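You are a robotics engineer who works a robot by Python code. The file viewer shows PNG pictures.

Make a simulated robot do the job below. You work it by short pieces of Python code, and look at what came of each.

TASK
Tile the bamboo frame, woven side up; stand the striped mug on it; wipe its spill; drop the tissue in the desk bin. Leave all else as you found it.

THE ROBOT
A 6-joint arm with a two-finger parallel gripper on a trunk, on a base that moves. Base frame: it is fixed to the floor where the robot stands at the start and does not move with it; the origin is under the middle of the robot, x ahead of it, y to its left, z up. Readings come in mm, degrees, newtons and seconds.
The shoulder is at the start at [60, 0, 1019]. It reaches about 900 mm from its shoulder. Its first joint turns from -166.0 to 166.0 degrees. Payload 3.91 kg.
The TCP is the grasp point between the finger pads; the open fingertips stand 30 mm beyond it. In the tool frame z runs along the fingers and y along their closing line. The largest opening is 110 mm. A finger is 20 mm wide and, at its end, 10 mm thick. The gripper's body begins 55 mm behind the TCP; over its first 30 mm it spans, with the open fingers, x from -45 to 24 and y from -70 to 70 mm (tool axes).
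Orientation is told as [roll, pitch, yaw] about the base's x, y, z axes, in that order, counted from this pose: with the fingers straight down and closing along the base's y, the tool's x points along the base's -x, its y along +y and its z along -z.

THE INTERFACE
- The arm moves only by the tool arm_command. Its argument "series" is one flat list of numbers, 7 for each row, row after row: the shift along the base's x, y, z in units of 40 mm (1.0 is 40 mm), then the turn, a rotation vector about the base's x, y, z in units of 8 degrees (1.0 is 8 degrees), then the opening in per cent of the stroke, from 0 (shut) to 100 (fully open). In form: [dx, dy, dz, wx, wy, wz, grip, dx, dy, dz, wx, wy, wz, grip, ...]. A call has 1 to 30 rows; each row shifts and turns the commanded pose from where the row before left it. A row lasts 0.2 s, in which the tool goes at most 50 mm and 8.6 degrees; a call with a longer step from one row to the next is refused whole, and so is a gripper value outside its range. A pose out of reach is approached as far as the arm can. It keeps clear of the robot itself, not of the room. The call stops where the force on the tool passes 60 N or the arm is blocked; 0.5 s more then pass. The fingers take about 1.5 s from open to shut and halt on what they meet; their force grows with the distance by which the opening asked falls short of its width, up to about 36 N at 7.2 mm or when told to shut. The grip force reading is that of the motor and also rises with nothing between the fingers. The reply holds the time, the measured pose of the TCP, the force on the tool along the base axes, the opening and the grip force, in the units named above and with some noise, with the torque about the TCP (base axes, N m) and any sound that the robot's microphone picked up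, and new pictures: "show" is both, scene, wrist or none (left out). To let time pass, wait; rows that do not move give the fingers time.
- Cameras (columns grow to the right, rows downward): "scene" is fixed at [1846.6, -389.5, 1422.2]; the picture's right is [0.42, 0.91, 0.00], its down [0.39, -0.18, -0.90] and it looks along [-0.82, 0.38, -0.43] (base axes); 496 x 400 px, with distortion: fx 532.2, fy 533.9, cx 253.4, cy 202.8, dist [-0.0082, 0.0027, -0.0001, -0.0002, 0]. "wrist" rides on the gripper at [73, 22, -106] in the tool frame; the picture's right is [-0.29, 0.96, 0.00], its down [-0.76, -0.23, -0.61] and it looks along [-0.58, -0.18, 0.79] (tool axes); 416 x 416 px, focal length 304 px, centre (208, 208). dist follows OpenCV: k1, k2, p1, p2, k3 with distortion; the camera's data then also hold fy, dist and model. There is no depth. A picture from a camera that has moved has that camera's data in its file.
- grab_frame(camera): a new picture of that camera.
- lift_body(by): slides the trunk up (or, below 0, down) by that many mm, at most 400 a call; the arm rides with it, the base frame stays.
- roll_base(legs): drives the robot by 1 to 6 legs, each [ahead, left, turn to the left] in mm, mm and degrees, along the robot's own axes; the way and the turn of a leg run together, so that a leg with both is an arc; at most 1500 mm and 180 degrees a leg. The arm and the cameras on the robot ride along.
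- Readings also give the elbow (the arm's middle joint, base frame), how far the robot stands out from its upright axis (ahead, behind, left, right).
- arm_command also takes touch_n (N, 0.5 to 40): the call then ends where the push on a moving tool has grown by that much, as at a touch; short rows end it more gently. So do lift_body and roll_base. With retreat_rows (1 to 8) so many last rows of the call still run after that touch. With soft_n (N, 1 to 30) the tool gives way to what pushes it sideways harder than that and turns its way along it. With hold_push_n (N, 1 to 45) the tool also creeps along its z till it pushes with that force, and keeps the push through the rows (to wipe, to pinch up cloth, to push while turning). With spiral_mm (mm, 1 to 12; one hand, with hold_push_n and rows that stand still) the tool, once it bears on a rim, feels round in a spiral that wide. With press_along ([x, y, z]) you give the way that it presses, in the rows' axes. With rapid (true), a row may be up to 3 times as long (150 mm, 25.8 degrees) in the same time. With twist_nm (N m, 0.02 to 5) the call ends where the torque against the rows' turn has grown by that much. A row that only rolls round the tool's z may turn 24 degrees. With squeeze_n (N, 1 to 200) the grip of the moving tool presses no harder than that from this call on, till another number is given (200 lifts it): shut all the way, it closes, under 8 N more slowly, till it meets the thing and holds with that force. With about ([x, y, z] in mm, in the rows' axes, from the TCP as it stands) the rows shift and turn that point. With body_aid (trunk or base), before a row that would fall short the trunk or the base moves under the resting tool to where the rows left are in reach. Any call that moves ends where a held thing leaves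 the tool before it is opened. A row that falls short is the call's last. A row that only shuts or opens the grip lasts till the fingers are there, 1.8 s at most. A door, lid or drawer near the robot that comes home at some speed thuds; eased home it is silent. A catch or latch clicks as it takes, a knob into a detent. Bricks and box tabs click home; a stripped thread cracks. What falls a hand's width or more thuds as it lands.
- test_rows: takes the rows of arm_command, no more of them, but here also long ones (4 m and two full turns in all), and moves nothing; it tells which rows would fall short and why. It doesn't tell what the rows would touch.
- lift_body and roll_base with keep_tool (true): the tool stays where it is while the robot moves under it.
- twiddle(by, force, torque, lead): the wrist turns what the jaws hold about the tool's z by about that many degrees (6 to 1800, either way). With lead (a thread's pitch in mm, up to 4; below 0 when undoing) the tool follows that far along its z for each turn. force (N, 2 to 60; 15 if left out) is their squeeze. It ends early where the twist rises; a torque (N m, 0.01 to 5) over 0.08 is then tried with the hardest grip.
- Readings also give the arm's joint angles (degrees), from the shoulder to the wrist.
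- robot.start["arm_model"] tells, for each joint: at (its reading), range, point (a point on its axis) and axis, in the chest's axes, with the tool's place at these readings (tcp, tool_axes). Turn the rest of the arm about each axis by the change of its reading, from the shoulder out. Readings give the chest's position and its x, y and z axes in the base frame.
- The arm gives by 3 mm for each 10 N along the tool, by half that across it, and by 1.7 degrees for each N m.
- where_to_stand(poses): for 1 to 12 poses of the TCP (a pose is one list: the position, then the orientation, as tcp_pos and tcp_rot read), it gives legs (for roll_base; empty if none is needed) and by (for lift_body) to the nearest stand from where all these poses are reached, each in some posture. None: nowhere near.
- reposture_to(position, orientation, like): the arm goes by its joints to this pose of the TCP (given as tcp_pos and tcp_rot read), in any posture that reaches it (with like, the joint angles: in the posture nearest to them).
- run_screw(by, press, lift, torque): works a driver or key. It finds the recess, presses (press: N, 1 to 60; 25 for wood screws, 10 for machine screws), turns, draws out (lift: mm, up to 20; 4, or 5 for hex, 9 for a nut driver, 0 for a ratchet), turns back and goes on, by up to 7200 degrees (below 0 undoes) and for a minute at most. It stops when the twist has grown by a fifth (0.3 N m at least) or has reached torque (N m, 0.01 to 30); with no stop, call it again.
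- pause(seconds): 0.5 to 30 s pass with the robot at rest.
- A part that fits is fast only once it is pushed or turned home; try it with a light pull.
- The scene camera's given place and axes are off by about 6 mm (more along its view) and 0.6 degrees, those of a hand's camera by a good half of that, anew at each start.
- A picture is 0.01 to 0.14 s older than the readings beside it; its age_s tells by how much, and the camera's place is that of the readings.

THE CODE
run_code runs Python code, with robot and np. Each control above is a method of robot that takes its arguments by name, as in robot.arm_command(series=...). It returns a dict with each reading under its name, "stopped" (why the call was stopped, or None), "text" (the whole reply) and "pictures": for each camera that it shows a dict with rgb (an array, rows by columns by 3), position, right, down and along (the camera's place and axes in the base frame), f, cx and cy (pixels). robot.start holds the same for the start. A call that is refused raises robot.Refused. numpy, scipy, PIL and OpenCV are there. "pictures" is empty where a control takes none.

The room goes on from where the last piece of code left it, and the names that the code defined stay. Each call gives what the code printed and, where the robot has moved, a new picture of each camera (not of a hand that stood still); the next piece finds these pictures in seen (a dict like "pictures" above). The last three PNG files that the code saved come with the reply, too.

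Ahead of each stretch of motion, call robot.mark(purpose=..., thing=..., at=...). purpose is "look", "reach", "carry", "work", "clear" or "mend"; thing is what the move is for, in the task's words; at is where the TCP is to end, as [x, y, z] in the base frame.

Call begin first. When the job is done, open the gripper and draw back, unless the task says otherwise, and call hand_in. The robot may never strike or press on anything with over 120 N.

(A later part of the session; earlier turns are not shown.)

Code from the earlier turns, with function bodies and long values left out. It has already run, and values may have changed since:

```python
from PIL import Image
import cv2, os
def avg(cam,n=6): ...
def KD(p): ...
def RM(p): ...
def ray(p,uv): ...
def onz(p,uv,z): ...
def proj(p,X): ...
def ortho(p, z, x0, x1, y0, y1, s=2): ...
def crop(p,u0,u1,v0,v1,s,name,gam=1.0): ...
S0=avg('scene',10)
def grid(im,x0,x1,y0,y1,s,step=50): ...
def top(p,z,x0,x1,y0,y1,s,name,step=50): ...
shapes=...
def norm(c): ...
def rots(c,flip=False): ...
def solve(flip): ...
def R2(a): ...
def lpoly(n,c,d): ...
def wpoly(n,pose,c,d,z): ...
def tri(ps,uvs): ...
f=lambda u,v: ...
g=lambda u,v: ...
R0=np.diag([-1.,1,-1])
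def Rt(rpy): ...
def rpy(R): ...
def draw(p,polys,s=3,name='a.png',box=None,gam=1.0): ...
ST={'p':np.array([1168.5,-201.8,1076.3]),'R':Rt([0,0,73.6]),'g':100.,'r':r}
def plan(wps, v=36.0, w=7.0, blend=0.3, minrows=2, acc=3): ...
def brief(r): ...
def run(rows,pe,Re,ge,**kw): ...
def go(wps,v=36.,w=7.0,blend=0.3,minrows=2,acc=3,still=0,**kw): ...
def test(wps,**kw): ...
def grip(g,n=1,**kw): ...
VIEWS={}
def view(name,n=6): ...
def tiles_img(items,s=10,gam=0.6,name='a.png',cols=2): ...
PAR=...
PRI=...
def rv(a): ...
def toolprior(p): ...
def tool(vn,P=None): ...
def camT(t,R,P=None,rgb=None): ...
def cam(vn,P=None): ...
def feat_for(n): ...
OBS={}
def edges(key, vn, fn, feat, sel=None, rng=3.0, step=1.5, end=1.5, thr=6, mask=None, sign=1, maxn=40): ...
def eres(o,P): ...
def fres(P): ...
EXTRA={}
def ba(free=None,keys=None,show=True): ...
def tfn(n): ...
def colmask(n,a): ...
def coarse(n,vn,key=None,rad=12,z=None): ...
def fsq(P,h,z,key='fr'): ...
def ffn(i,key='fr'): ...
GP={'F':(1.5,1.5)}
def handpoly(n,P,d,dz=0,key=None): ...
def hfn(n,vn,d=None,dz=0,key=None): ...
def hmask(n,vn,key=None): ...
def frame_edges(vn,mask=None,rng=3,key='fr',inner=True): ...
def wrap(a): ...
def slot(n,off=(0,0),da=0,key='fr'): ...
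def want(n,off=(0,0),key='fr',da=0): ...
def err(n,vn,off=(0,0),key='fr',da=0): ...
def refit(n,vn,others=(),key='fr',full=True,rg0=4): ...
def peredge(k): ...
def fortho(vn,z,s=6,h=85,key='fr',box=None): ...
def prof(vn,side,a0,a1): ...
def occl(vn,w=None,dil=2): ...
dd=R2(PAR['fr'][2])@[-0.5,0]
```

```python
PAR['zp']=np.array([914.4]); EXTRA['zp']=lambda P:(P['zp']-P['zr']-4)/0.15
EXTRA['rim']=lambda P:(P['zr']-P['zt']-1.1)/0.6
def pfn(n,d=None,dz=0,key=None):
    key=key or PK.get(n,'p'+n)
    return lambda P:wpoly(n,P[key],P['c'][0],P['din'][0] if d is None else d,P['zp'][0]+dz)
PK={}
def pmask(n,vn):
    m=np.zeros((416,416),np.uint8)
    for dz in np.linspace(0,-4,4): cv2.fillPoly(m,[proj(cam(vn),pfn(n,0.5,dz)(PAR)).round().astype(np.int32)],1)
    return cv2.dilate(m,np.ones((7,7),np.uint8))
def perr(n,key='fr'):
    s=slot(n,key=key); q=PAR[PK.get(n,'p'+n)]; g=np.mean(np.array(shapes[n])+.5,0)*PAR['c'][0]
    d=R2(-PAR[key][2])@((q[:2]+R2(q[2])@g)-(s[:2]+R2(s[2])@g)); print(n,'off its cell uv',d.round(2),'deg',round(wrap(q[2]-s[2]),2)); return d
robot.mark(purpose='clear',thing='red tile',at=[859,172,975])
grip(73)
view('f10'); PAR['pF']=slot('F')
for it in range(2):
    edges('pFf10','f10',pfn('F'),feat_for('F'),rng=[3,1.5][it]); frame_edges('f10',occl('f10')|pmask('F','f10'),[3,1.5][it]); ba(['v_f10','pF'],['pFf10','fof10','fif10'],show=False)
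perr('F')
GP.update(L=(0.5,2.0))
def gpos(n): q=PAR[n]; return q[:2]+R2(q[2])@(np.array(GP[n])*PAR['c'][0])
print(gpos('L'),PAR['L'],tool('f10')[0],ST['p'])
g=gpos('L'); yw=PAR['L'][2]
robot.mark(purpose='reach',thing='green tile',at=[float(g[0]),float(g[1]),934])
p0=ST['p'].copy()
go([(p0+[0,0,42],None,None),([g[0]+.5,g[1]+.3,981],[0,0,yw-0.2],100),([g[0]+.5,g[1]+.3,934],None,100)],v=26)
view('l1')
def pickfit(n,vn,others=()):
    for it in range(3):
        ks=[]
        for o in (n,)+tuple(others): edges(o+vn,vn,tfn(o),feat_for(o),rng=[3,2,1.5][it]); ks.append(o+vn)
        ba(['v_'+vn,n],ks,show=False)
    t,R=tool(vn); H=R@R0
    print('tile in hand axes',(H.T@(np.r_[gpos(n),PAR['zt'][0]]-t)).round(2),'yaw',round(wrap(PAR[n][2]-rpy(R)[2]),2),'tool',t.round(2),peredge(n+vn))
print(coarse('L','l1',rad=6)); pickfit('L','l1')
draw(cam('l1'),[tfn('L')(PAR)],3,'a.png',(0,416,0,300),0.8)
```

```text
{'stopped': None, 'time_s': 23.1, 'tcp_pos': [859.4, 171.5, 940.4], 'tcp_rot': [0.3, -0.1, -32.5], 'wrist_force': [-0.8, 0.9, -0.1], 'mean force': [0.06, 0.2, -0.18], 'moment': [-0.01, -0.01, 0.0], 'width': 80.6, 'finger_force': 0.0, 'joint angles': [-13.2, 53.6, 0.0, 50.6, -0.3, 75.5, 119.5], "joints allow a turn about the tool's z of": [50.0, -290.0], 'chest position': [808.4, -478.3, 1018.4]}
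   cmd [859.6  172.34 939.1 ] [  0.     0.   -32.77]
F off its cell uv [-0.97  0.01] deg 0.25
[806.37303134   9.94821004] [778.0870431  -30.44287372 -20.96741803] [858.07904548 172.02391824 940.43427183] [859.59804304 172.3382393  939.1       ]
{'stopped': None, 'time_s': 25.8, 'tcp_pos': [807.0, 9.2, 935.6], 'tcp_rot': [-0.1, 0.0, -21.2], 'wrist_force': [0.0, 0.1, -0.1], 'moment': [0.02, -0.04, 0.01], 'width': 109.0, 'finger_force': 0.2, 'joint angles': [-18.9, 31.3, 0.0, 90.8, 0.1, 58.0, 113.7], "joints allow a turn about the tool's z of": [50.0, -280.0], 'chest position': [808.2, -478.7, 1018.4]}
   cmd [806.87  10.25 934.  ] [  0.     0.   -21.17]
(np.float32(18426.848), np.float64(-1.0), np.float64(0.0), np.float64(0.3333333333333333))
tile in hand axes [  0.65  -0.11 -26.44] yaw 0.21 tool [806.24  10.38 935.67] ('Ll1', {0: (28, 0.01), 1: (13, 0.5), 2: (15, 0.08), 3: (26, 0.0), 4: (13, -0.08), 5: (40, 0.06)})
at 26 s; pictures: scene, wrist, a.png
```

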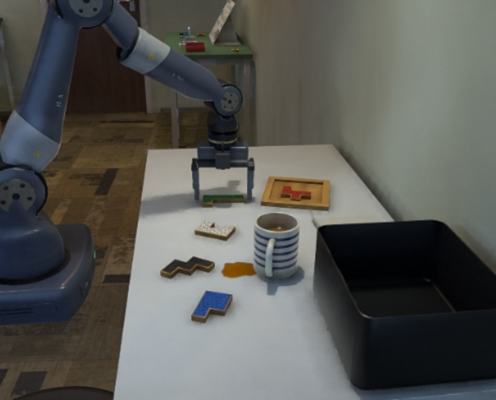

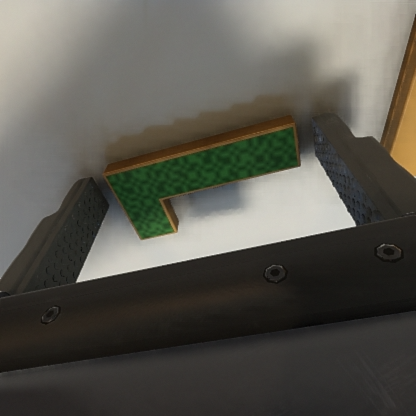

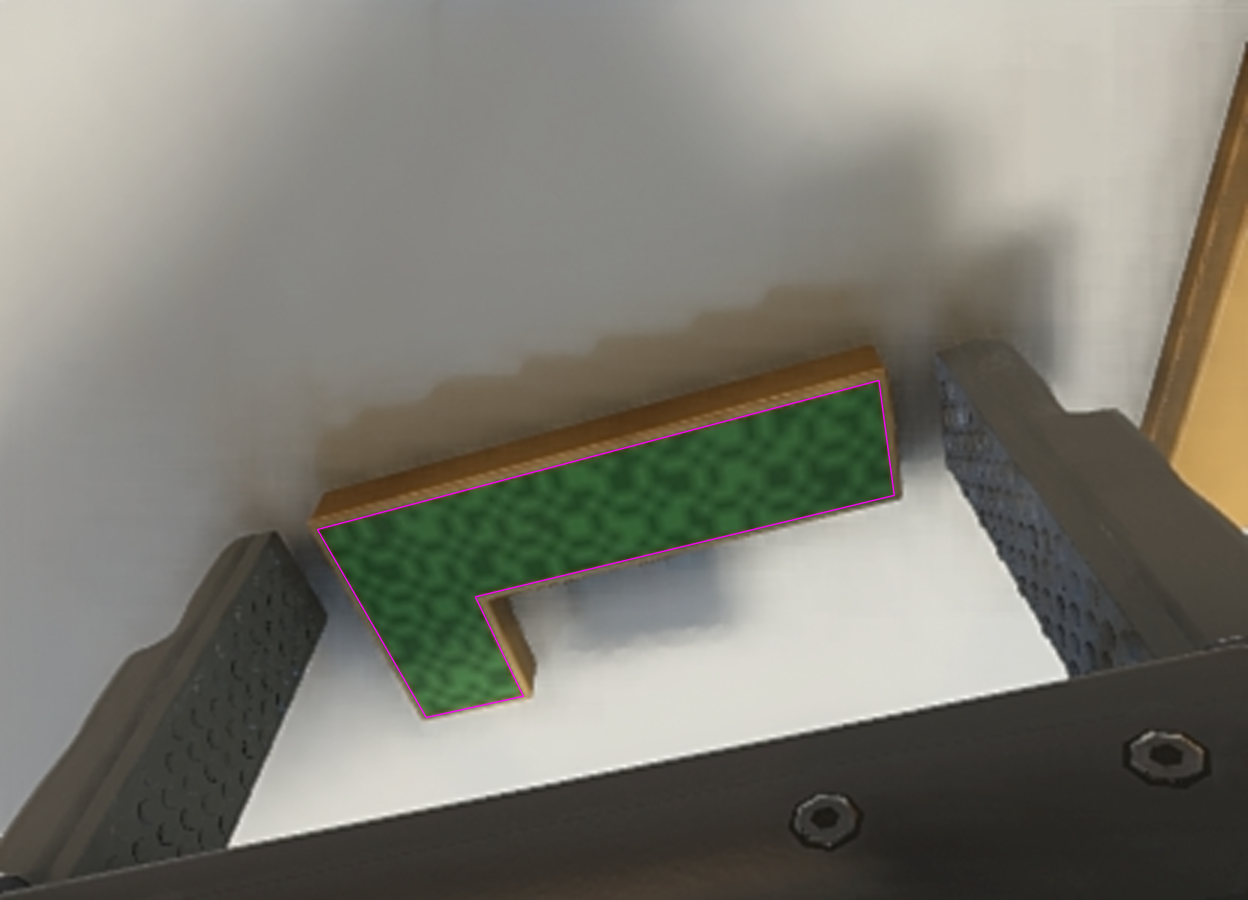

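```python
def close_on(d=(0,0,0),sq=16):
    d=np.array(d,float)
    return run([list(d/40)+[0,0,0,ST['g']-4],[0]*6+[0]],ST['p']+d,ST['R'],0,squeeze_n=sq)
def handfit(n,vn,h0):
    PAR['h'+n]=np.array(h0,float); PRI['h'+n]=(PAR['h'+n].copy(),np.array([3,.3,2,1.5,1.5,1]))
    for it in range(3):
        edges('h'+n+vn,vn,hfn(n,vn),feat_for(n),rng=[3,2,1.5][it]); ba(['h'+n],['h'+n+vn],show=it==2)
    print(peredge('h'+n+vn))
def tooltarget(n,hz,off=(0,0),key='fr'):
    g,yaw=want(n,off,key); h=PAR['h'+n]; xy=g-R2(yaw)@h[:2]
    return np.r_[xy,PAR['zr'][0]+hz+10-h[2]],yaw
def frame_edges(vn,mask=None,rng=3,key='fr',inner=True):
    mask=occl(vn) if mask is None else mask
    c=cam(vn)['position']; l=R2(-PAR[key][2])@(c[:2]-PAR[key][:2]); off=np.array([-l[1],l[0],l[1],-l[0]])
    a=edges('fo'+vn,vn,ffn(1,key),lambda a:a[...,2]-0.6*a[...,0],sel=[i for i in range(4) if off[i]<PAR['fab'][1]-3],rng=rng,mask=mask,step=3,end=3)
    b=edges('fi'+vn,vn,ffn(0,key),lambda a:a[...,0],sel=[i for i in range(4) if off[i]<PAR['fab'][0]-15],rng=rng,mask=mask,step=3,end=3) if inner else 0
    return a,b
r=close_on((0,0,-1.3))
view('l2'); handfit('L','l2',[0.65,0,-25.2,0,0,0.1])
t,yw=tooltarget('L',9,(0.5,-0.5)); print(t,yw)
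if 92<r['width']<97:
    robot.mark(purpose='carry',thing='green tile',at=[float(t[0]),float(t[1]),941])
    p0=ST['p'].copy(); t=t+[0.7,0.3,-1]
    go([(p0+[0,0,40],None,None),(t+[0,0,22],[0,0,yw],None),(t,None,None)],v=24,w=7.5)
    view('l3')
    draw(cam('l3'),[hfn('L','l3')(PAR),ffn(0)(PAR),ffn(1)(PAR),pfn('F')(PAR)],4,'a.png',(0,416,0,290),0.7)
```

```text
{'stopped': None, 'time_s': 27.1, 'tcp_pos': [805.8, 10.6, 933.9], 'tcp_rot': [-0.1, -0.1, -21.2], 'wrist_force': [-0.1, -0.1, 1.1], 'moment': [0.01, 0.04, 0.0], 'width': 94.5, 'finger_force': 13.1, 'joint angles': [-19.0, 31.4, 0.0, 90.8, 0.0, 57.9, 113.8], "joints allow a turn about the tool's z of": [50.0, -280.0], 'chest position': [808.2, -478.8, 1018.4]}
   cmd [806.87  10.25 932.7 ] [  0.     0.   -21.17]
hL [  0.93   0.45 -25.09  -1.54   0.17  -0.61] +- [0.39 0.25 0.72 0.47 0.47 0.24]
{'hLl2': (110, 0.11)} fing 0.67
('hLl2', {0: (16, 0.22), 1: (13, -0.02), 2: (15, 0.57), 3: (27, -0.02), 5: (39, -0.0)})
[824.25333057 135.2872143  954.48036548] 58.162573908538434
{'stopped': None, 'time_s': 30.7, 'tcp_pos': [826.6, 135.0, 955.2], 'tcp_rot': [-0.2, 0.3, 58.0], 'wrist_force': [-0.8, -0.1, -0.7], 'moment': [-0.02, 0.01, 0.01], 'width': 94.5, 'finger_force': 14.2, 'joint angles': [-16.4, 46.8, 0.0, 60.5, 0.0, 72.8, 32.0], "joints allow a turn about the tool's z of": [140.0, -200.0], 'chest position': [808.3, -478.4, 1018.4]}
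   cmd [824.95 135.59 953.48] [ 0.    0.   58.16]
at 31 s; pictures: scene, wrist, a.png
```

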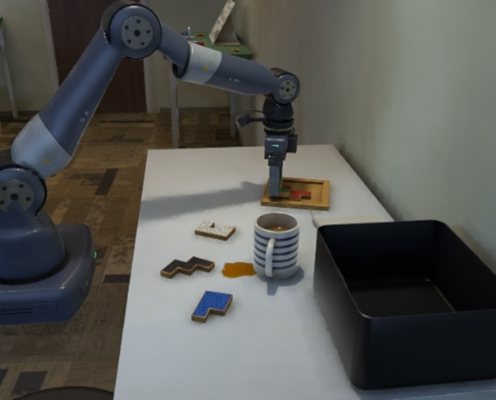

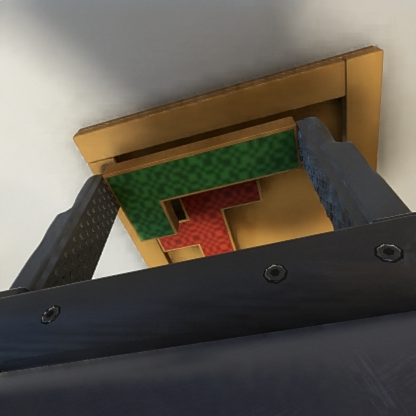

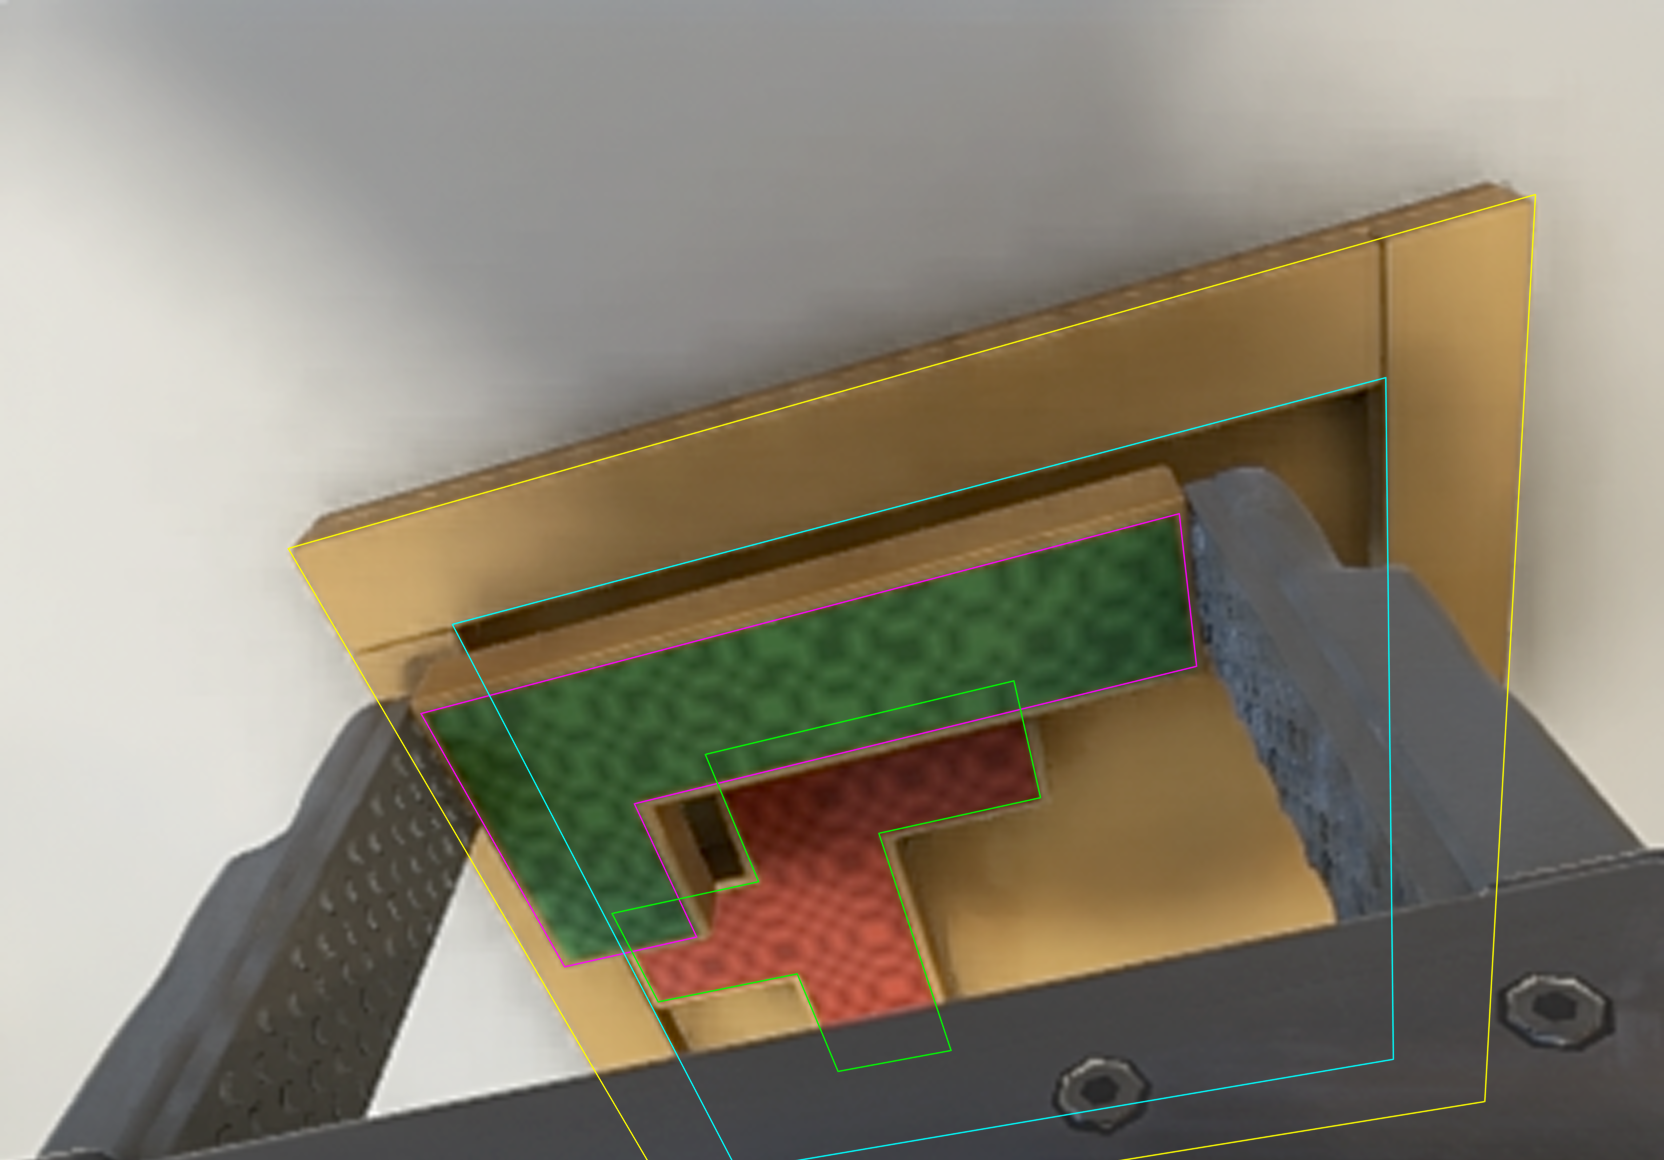

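```python
def feat_for(n):
    if n=='F': return lambda a:a[...,1]-0.25*a[...,0]-0.6*a[...,2]
    if n=='L': return lambda a:a[...,0]-0.35*a[...,1]-0.55*a[...,2]
    if n=='P': return lambda a:a[...,0]-0.7*a[...,2]
    if n=='W': return lambda a:a[...,0]-0.75*a[...,2]
    if n=='U': return lambda a:-a[...,2]+0.85*a[...,0]
PRI['hL']=(np.array([.65,0,-25.2,0,0,0]),np.array([3,.3,2,.5,.5,.6])); PAR['hL']=PRI['hL'][0].copy()
for it in range(3):
    for vn in('l2','l3'): edges('hL'+vn,vn,hfn('L',vn),feat_for('L'),rng=[2,1.5,1.2][it],mask=occl(vn,dil=0),thr=4)
    ba(['hL'],['hLl2','hLl3'],show=it==2)
print(peredge('hLl2'),peredge('hLl3'))
for vn in('l2','l3'): draw(cam(vn),[hfn('L',vn)(PAR),hfn('L',vn,0.6,-1)(PAR),hfn('L',vn,0.6,-10)(PAR)],7,vn+'.png',(90,315,105,250),0.7)
```

```text
hL [  1.23  -0.11 -25.69  -0.05   0.47   0.05] +- [0.11 0.06 0.2  0.23 0.2  0.13]
{'hLl2': (138, 0.1), 'hLl3': (138, 0.1)} fing 0.67
('hLl2', {0: (17, -0.37), 1: (13, -0.1), 2: (15, -0.12), 3: (40, -0.2), 4: (13, -0.0), 5: (40, -0.1)}) ('hLl3', {0: (17, 0.33), 1: (13, 0.6), 2: (15, -0.02), 3: (40, -0.0), 4: (13, -0.0), 5: (40, -0.01)})
at 31 s; pictures: l2.png, l3.png
```

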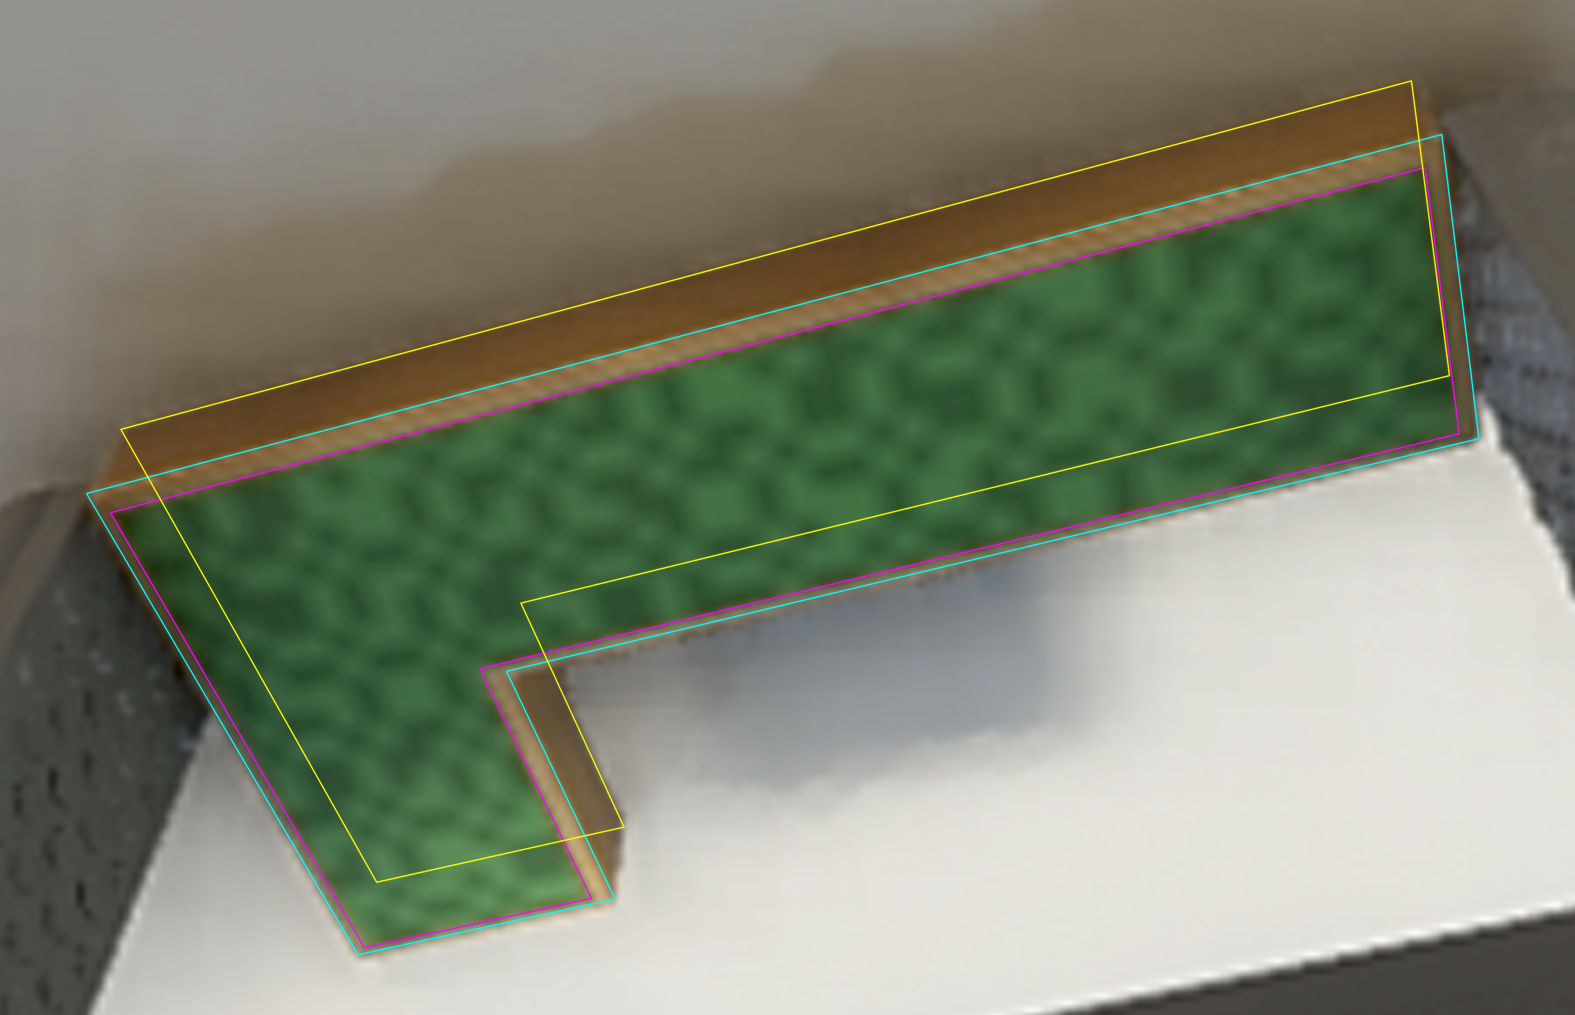

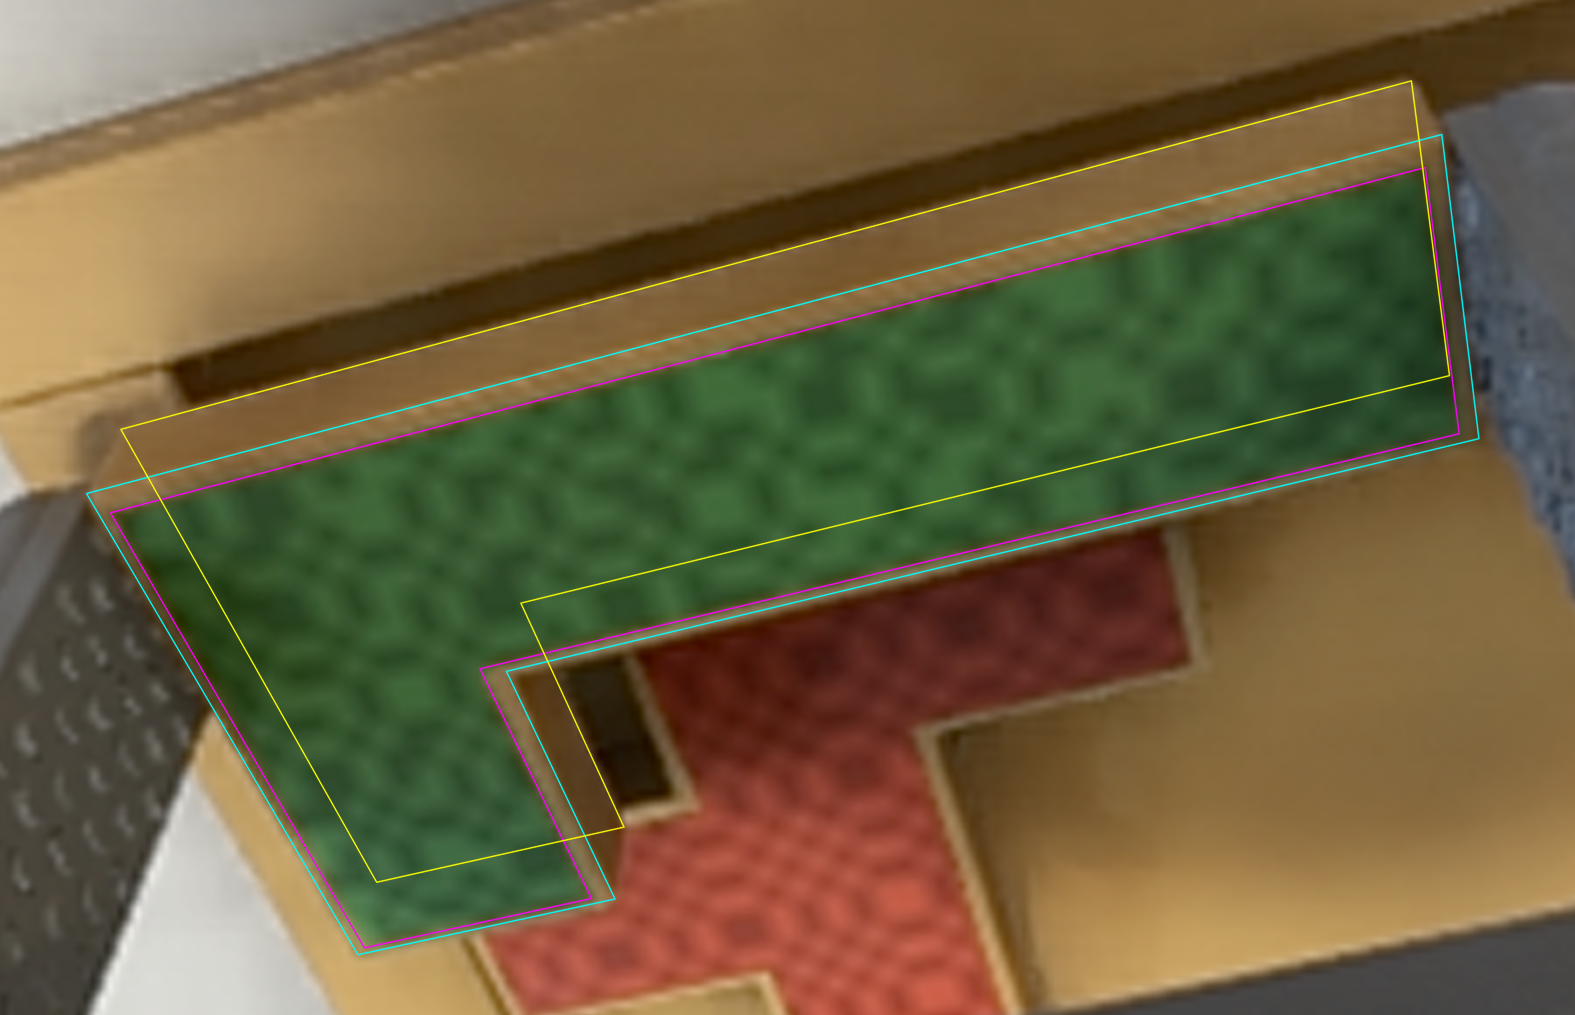

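```python
def frame_edges(vn,mask=None,rng=3,key='fr',inner=True):
    mask=occl(vn) if mask is None else mask
    c=cam(vn)['position']; l=R2(-PAR[key][2])@(c[:2]-PAR[key][:2]); off=np.array([-l[1],l[0],l[1],-l[0]])
    a=edges('fo'+vn,vn,ffn(1,key),lambda a:a[...,2]-0.6*a[...,0],sel=[i for i in range(4) if off[i]<PAR['fab'][1]-3],rng=rng,mask=mask,step=2,end=2,maxn=75)
    b=edges('fi'+vn,vn,ffn(0,key),lambda a:a[...,0],sel=[i for i in range(4) if off[i]<PAR['fab'][0]-15],rng=rng,mask=mask,step=2,end=2,maxn=60)
    c=edges('fn'+vn,vn,lambda P:fsq(P,P['fab'][0]-0.25,P['zr'][0]-0.3,key),lambda a:a[...,0],sel=[i for i in range(4) if off[i]>PAR['fab'][0]+3],rng=rng,mask=mask,step=3,end=3)
    return a,b,c
def refit(n,vn,others=(),key='fr',full=False,rg0=3.5,extra=()):
    for it in range(3):
        rg=[rg0,2,1.3][it]; ks=['fo'+vn,'fi'+vn,'fn'+vn]
        if n:
            edges('h'+n+vn,vn,hfn(n,vn),feat_for(n),rng=min(rg,2),mask=occl(vn,dil=0),thr=4); ks+=[k for k in OBS if k.startswith('h'+n)]
        m=hmask(n,vn) if n else occl(vn); m2=m.copy()
        for o in others:
            edges('p'+o+vn,vn,pfn(o),feat_for(o),rng=min(rg,2.5),mask=m,thr=4); ks.append('p'+o+vn)
            m2|=pmask(o,vn)
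        frame_edges(vn,m2,rg,key)
        ba(['v_'+vn]+(['h'+n] if n else [])+list(extra),ks,show=False)
    if full: ba(show=['he',key,'fab','zr','h'+str(n),'zt','c','v_'+vn,'zp','din'])
    for k in ks:
        if k in OBS and k.endswith(vn): print(peredge(k))
edges('Ll1','l1',tfn('L'),feat_for('L'),rng=1.5); edges('Lf4','f4',tfn('L'),feat_for('L'),rng=1.5)
for k in[k for k in OBS if k[-2:] in('f7','f8','f9')]: OBS.pop(k)
for k in['v_f7','v_f8','v_f9']: PAR.pop(k,None)
import time; t0=time.time()
refit('L','l3',['F'],full=True); print(time.time()-t0)
perr('F'); d,dy,hz=err('L','l3')
```

```text
he [-2.3   3.67  4.    0.48  0.26 -0.6 ] +- [0.31 0.22 0.65 0.05 0.06 0.09]
c [23.9] +- [0.05]
din [2.03] +- [0.01]
zt [909.38] +- [0.68]
fr [840.13 183.78 -32.45] +- [0.33 0.3  0.1 ]
fab [60.24 75.85] +- [0.14 0.18]
zr [910.34] +- [0.67]
zp [914.55] +- [0.67]
hL [  1.    -0.05 -25.32   0.     0.28   0.1 ] +- [0.28 0.12 0.64 0.24 0.21 0.16]
v_l3 [ 0.17 -0.22 -0.03  0.03  0.01  0.04] +- [0.29 0.4  0.25 0.07 0.07 0.06]
{'fif5': (65, 0.16), 'hFf6': (144, 0.09), 'fof6': (59, 0.08), 'fif6': (64, 0.16), 'pFf10': (174, 0.1), 'fof10': (62, 0.13), 'fif10': (64, 0.17), 'Ll1': (150, 0.11), 'hLl2': (138, 0.09), 'hLl3': (138, 0.09), 'pFl3': (83, 0.1), 'fol3': (54, 0.11), 'fil3': (10, 0.22), 'fnl3': (39, 0.11)} fing 0.64
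('fol3', {1: (30, 0.05), 3: (24, -0.06)})
('fil3', {1: (3, 0.21), 3: (7, 0.33)})
('fnl3', {0: (39, 0.06)})
('hLl3', {0: (17, 0.35), 1: (13, 0.59), 2: (15, -0.07), 3: (40, 0.02), 4: (13, -0.0), 5: (40, 0.01)})
('pFl3', {1: (10, -0.27), 2: (3, -0.19), 3: (6, -0.17), 4: (15, -0.05), 5: (5, -0.17), 7: (21, -0.03), 8: (15, 0.09), 9: (8, -0.05)})
4.314432382583618
F off its cell uv [-1.2   0.04] deg 0.23
to go: world [-1.26  1.76] frame uv [-2.01  0.81] yaw -0.58 tile bottom over rim 8.8 tool [825.26 134.66 954.46] [-0.18  0.2  58.03]
at 31 s; pictures: none, as the robot has not moved
```

```python
for vn in VIEWS:
    if 'v_'+vn in PAR: t,R=tool(vn); print(vn,(t-VIEWS[vn]['cmd'][0]).round(2),(rpy(R)-rpy(VIEWS[vn]['cmd'][1])).round(2))
p0=ST['p'].copy(); d=[-0.55,1.55]
r=go([(p0+[d[0],d[1],-3],rv([0,0,-0.5])@ST['R'],None),(p0+[d[0],d[1],-hz-4.2],None,None)],v=1.5,acc=1,touch_n=2.5)
view('l4'); refit('L','l4',['F']); d,dy,hz=err('L','l4'); print(PAR['hL'])
draw(cam('l4'),[hfn('L','l4')(PAR),ffn(0)(PAR),ffn(1)(PAR),pfn('F')(PAR)],4,'a.png',(0,416,0,290),0.7)
```

```text
w1 [-0.56 -0.28 -0.41] [0.03 0.18 0.03]
f1 [-1.35 -0.2   1.08] [ 0.1  -0.05  0.04]
f2 [-2.35 -0.21  0.48] [-0.01  0.23 -0.19]
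f3 [-2.1  -0.35  1.18] [-0.13  0.45 -0.2 ]
f4 [-1.3  -0.69 -0.28] [-0.15 -0.03 -0.09]
f5 [-0.75  0.21  0.95] [-0.24 -0.12 -0.08]
f6 [ 0.24 -0.27 -0.19] [-0.08 -0.03 -0.05]
f10 [-1.26 -0.26  1.32] [ 0.26 -0.13  0.22]
l1 [-1.05 -0.11  2.  ] [-0.07 -0.03 -0.09]
l2 [-1.76  0.31  1.63] [-0.12 -0.13 -0.05]
l3 [ 0.31 -0.93  0.98] [-0.18  0.2  -0.13]
{'stopped': None, 'time_s': 32.9, 'tcp_pos': [822.9, 136.2, 941.9], 'tcp_rot': [-0.2, 0.2, 57.9], 'wrist_force': [-0.5, 0.7, 0.5], 'moment': [0.03, -0.03, 0.01], 'width': 94.5, 'finger_force': 13.8, 'joint angles': [-16.6, 47.9, 0.0, 60.9, 0.0, 71.3, 32.3], "joints allow a turn about the tool's z of": [140.0, -200.0], 'chest position': [808.3, -478.4, 1018.4]}
   cmd [824.4  137.14 940.48] [ 0.    0.   57.66]
('fol4', {1: (23, 0.1), 3: (22, -0.0)})
('fil4', {3: (5, -0.0)})
('fnl4', {0: (6, 0.12)})
('hLl4', {0: (17, 0.1), 1: (13, 0.5), 2: (15, -0.0), 3: (40, -0.0), 4: (13, -0.0), 5: (40, -0.0)})
('pFl4', {1: (3, -0.2), 2: (1, -0.09), 3: (11, -0.2), 7: (13, 0.0), 8: (15, -0.01), 9: (13, 0.0)})
to go: world [ 0.68 -0.35] frame uv [0.76 0.07] yaw -0.38 tile bottom over rim -3.76 tool [823.25 136.66 941.96] [-0.18  0.13 57.86]
[ 1.04705476e+00 -2.21678771e-02 -2.53703650e+01 -1.10591759e-01
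  8.08071798e-02  6.34269955e-02]
at 33 s; pictures: scene, wrist, a.png
```

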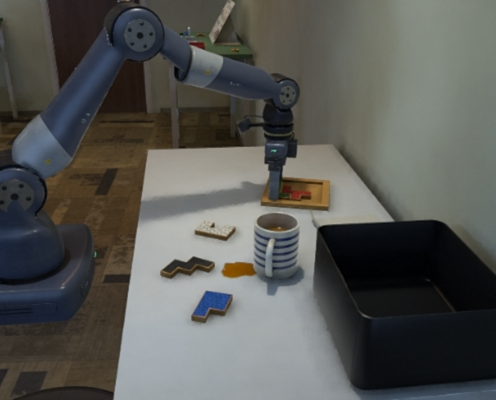

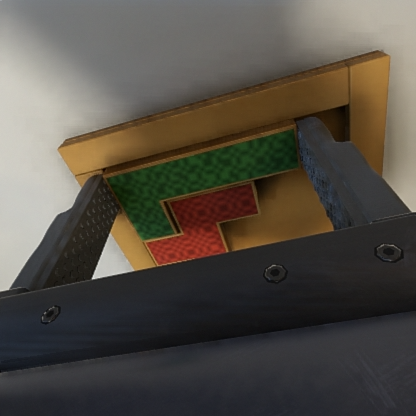

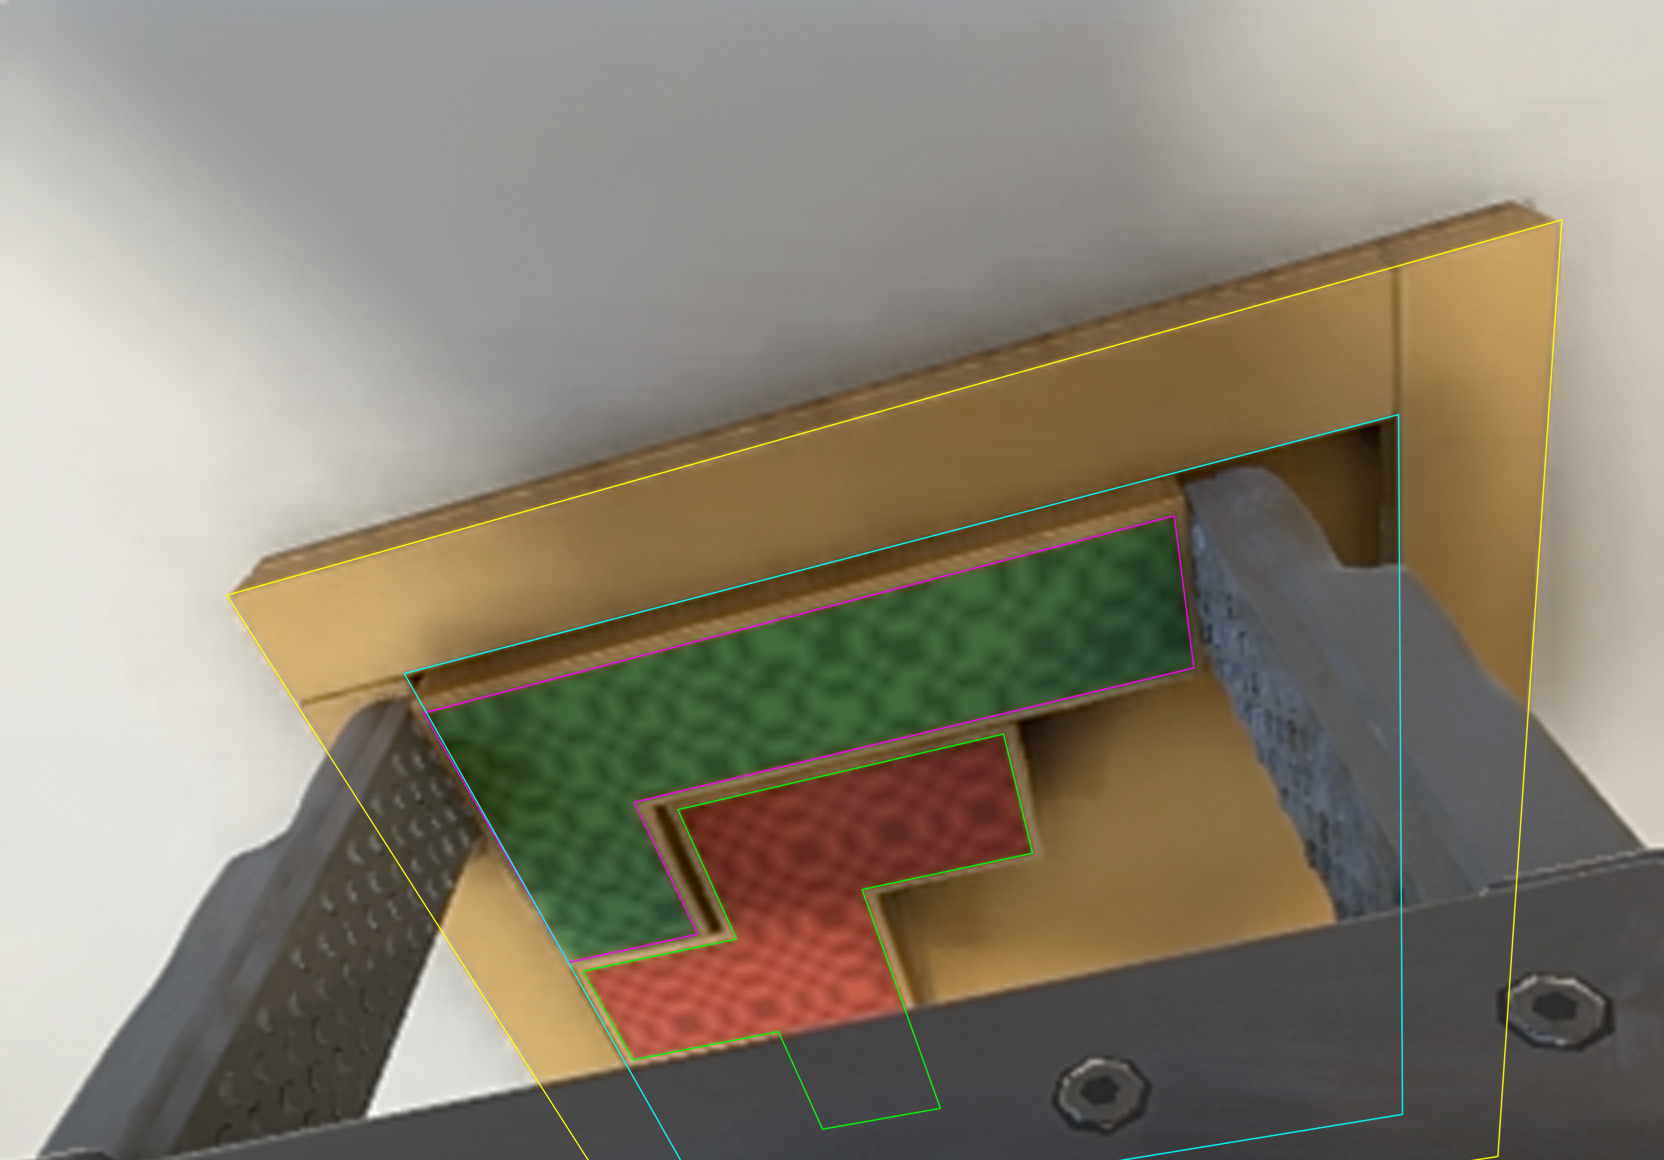

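```python
print(onz(S0,[f(403,408),f(690,465),f(775,378)],911).round(1))
a,b=onz(S0,[f(403,408),f(690,465)],911.5)[:,:2]
PAR['U']=np.r_[a,np.degrees(np.arctan2(*(b-a)[::-1]))]; GP['U']=(1.5,0.9); print(PAR['U'],gpos('U'))
PRI['U']=(PAR['U'].copy(),np.array([20,20,20.]))
robot.mark(purpose='clear',thing='green tile',at=[824,137,980])
d=np.array([0.42,-0.27,-0.5])
run([list(d/40)+[0,0,-0.25/8,0],[0]*6+[96]],ST['p']+d,rv([0,0,-.25])@ST['R'],96)
view('l5'); PAR['pL']=slot('L'); refit(None,'l5',['F','L'],extra=['pL']); perr('L')
g=gpos('U'); yw=PAR['U'][2]-90
robot.mark(purpose='reach',thing='white tile',at=[float(g[0]),float(g[1]),934])
p0=ST['p'].copy()
go([(p0+[0,0,42],None,None),([g[0]+1,g[1]+.3,970],[0,0,yw],80)],v=26,w=7.8)
view('u1')
top(cam('u1'),909.4,880,1010,-130,0,7,'a.png',10)
```

```text
[[ 931.2 -102.6  911. ]
 [ 982.6  -53.7  911. ]
 [ 952.8  -20.8  911. ]]
[ 932.06819052 -102.92110587   43.57597896] [943.2114489  -62.63133219]
{'stopped': None, 'time_s': 33.6, 'tcp_pos': [825.1, 136.2, 941.6], 'tcp_rot': [-0.2, 0.2, 57.4], 'wrist_force': [-0.5, 0.4, 1.2], 'moment': [-0.04, -0.04, 0.01], 'width': 105.3, 'finger_force': 0.1, 'joint angles': [-16.5, 47.9, 0.0, 61.0, -0.1, 71.3, 32.8], "joints allow a turn about the tool's z of": [140.0, -200.0], 'chest position': [808.2, -478.5, 1018.4]}
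   cmd [824.82 136.87 939.98] [ 0.    0.   57.41]
('fol5', {1: (25, 0.1), 3: (19, 0.02)})
('fil5', {3: (4, 0.36)})
('fnl5', {0: (7, 0.18)})
('pFl5', {0: (29, -0.0), 1: (15, -0.1), 2: (15, -0.1), 3: (11, -0.2), 7: (13, -0.1), 8: (15, 0.0), 9: (13, -0.1)})
('pLl5', {0: (29, -0.1), 1: (13, -0.1), 2: (15, -0.0), 3: (40, -0.1), 4: (13, -0.1), 5: (40, -0.1)})
L off its cell uv [-0.4  -0.31] deg 0.29
{'stopped': None, 'time_s': 38.1, 'tcp_pos': [942.8, -63.7, 972.3], 'tcp_rot': [0.1, 0.0, -46.5], 'wrist_force': [0.1, -0.4, 0.5], 'moment': [-0.03, -0.04, 0.0], 'width': 88.5, 'finger_force': 0.1, 'joint angles': [1.8, 20.6, 0.0, 99.1, 0.0, 60.2, 118.3], "joints allow a turn about the tool's z of": [50.0, -290.0], 'chest position': [808.0, -479.5, 1018.2]}
   cmd [944.21 -62.33 970.  ] [  0.     0.   -46.42]
at 38 s; pictures: scene, wrist, a.png
```

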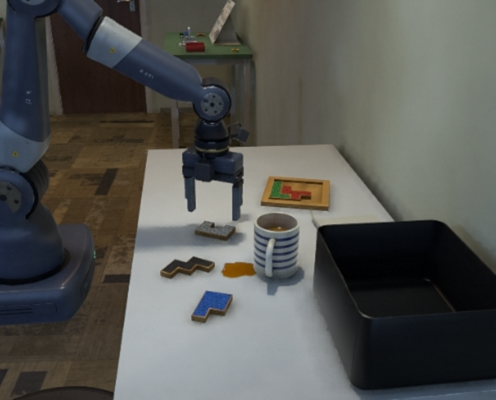

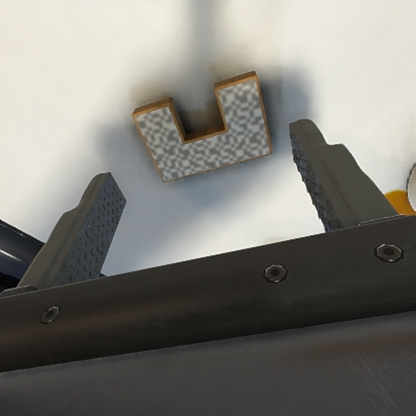

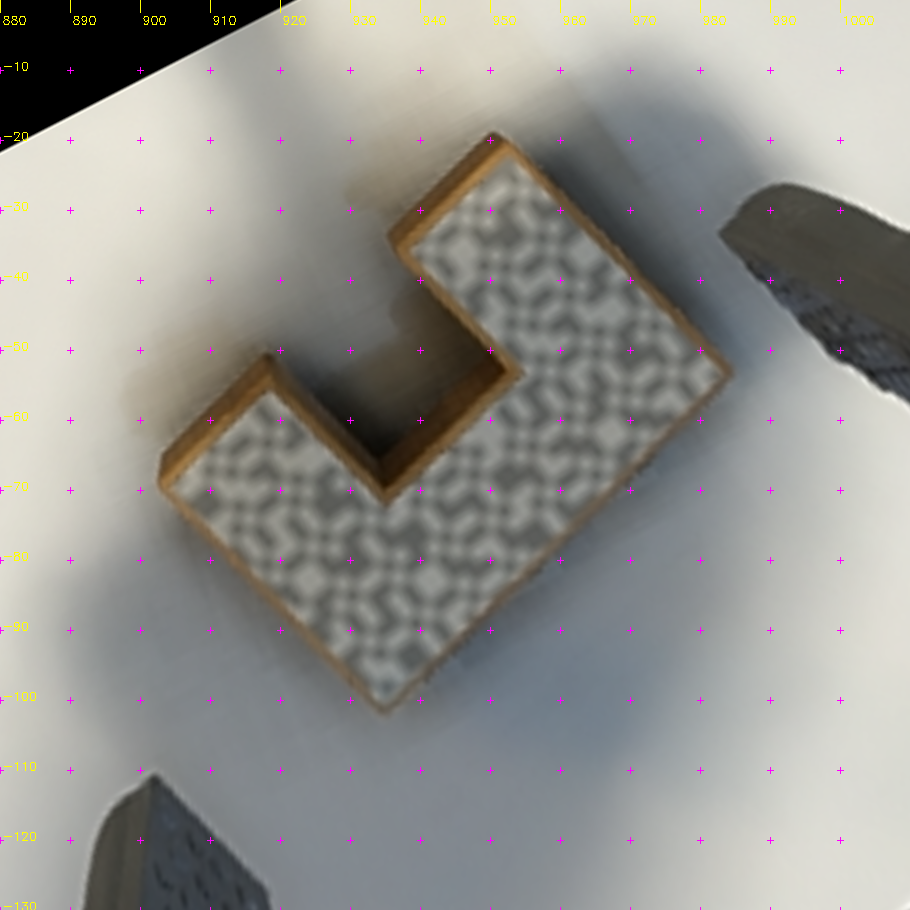

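```python
PAR['U']=np.array([934.7,-103.2,44.5]); pickfit('U','u1')
g=gpos('U'); yw=PAR['U'][2]-90
go([([g[0]+1.2,g[1]+.5,932.8],[0,0,yw+0.1],75)],v=16)
r=grip(0,squeeze_n=16)
def handfit(n,vn,h0):
    PAR['h'+n]=np.array(h0,float); PRI['h'+n]=(PAR['h'+n].copy(),np.array([3,.3,2,.5,.5,.6]))
    for it in range(4):
        edges('h'+n+vn,vn,hfn(n,vn),feat_for(n),rng=[3.5,2.5,2,1.3][it],mask=occl(vn,dil=0),thr=4); ba(['h'+n],['h'+n+vn],show=it==3)
    print(peredge('h'+n+vn))
view('u2'); handfit('U','u2',[0,0,-25.2,0,0,90])
draw(cam('u2'),[hfn('U','u2')(PAR),hfn('U','u2',0.6,-1)(PAR),hfn('U','u2',0.6,-10)(PAR)],7,'b.png',(90,315,75,250),0.7)
t,yw=tooltarget('U',9,(-0.7,0)); print(t,yw)
if 68<r['width']<73 and PAR['hU'][2]>-26.6:
    robot.mark(purpose='carry',thing='white tile',at=[float(t[0]),float(t[1]),941])
    p0=ST['p'].copy(); t=t+[0.9,0.4,-1]
    go([(p0+[0,0,45],None,None),(t+[0,0,24],[0,0,yw],None),(t,None,None)],v=26,w=7.8)
    view('u3'); refit('U','u3',['F','L']); d,dy,hz=err('U','u3')
    draw(cam('u3'),[hfn('U','u3')(PAR),ffn(0)(PAR),ffn(1)(PAR),pfn('F')(PAR),pfn('L')(PAR)],4,'a.png',(0,416,0,290),0.7)
```

```text
tile in hand axes [  1.04   2.17 -62.43] yaw 90.93 tool [943.04 -63.76 971.81] ('Uu1', {0: (40, 0.0), 1: (29, 0.1), 2: (13, 0.0), 3: (15, 0.2), 4: (18, -0.1), 5: (15, 0.1), 6: (13, 0.0), 7: (29, 0.0)})
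{'stopped': None, 'time_s': 39.6, 'tcp_pos': [945.7, -62.8, 936.0], 'tcp_rot': [-0.1, -0.1, -45.5], 'wrist_force': [0.0, 0.0, 0.7], 'moment': [-0.02, -0.01, 0.03], 'width': 82.9, 'finger_force': 0.0, 'joint angles': [2.1, 24.7, 0.0, 101.4, -0.1, 54.0, 117.1], "joints allow a turn about the tool's z of": [50.0, -290.0], 'chest position': [808.0, -479.4, 1018.2]}
   cmd [946.61 -62.51 932.8 ] [  0.     0.   -45.43]
{'stopped': None, 'time_s': 40.8, 'tcp_pos': [945.7, -63.2, 936.0], 'tcp_rot': [-0.1, -0.2, -45.5], 'wrist_force': [-0.1, -0.3, 0.8], 'mean force': [0.11, -0.05, 0.12], 'moment': [0.02, 0.04, 0.03], 'width': 70.7, 'finger_force': 14.2, 'joint angles': [2.0, 24.6, 0.0, 101.4, -0.1, 54.1, 117.2], "joints allow a turn about the tool's z of": [50.0, -290.0], 'chest position': [808.0, -479.4, 1018.2]}
   cmd [946.61 -62.51 932.8 ] [  0.     0.   -45.43]
hU [-1.000e-02  0.000e+00 -2.496e+01  6.000e-02  3.600e-01  9.012e+01] +- [0.08 0.04 0.14 0.21 0.18 0.1 ]
{'hUu2': (159, 0.1)} fing 0.64
('hUu2', {0: (40, -0.0), 1: (29, 0.1), 2: (13, 0.0), 3: (15, 0.4), 4: (18, -0.1), 5: (15, 0.19), 6: (13, 0.0), 7: (16, 0.11)})
[880.23156367 203.6009763  954.29981003] 57.4250806350571
{'stopped': None, 'time_s': 45.4, 'tcp_pos': [880.1, 204.4, 955.4], 'tcp_rot': [-0.2, 0.1, 57.4], 'wrist_force': [-1.0, -0.2, -0.5], 'moment': [-0.02, 0.0, -0.01], 'width': 70.7, 'finger_force': 13.9, 'joint angles': [-11.3, 59.4, 0.0, 37.3, 0.0, 83.3, 27.5], "joints allow a turn about the tool's z of": [140.0, -200.0], 'chest position': [808.4, -478.9, 1018.6]}
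   cmd [881.13 204.   953.3 ] [ 0.    0.   57.43]
('fou3', {1: (39, 0.2), 2: (24, 0.0), 3: (38, 0.09)})
('fiu3', {2: (7, -0.2), 3: (33, -0.11)})
('hUu3', {0: (40, 0.3), 1: (29, 0.1), 2: (13, 0.2), 3: (15, 0.3), 4: (18, 0.05), 5: (15, 0.2), 6: (13, 0.1), 7: (15, 0.5)})
('pFu3', {1: (15, -0.0), 2: (15, -0.0), 3: (13, -0.1), 4: (15, 0.0), 5: (15, -0.2), 6: (9, -0.1), 7: (20, 0.05), 8: (15, 0.01), 9: (4, 0.05)})
('pLu3', {0: (17, -0.0), 1: (13, 0.0), 2: (13, 0.1)})
to go: world [ 0.78 -0.97] frame uv [ 1.18 -0.4 ] yaw 0.02 tile bottom over rim 9.62 tool [880.12 204.28 954.72] [1.00e-02 3.00e-02 5.74e+01]
at 45 s; pictures: scene, wrist, b.png, a.png
```

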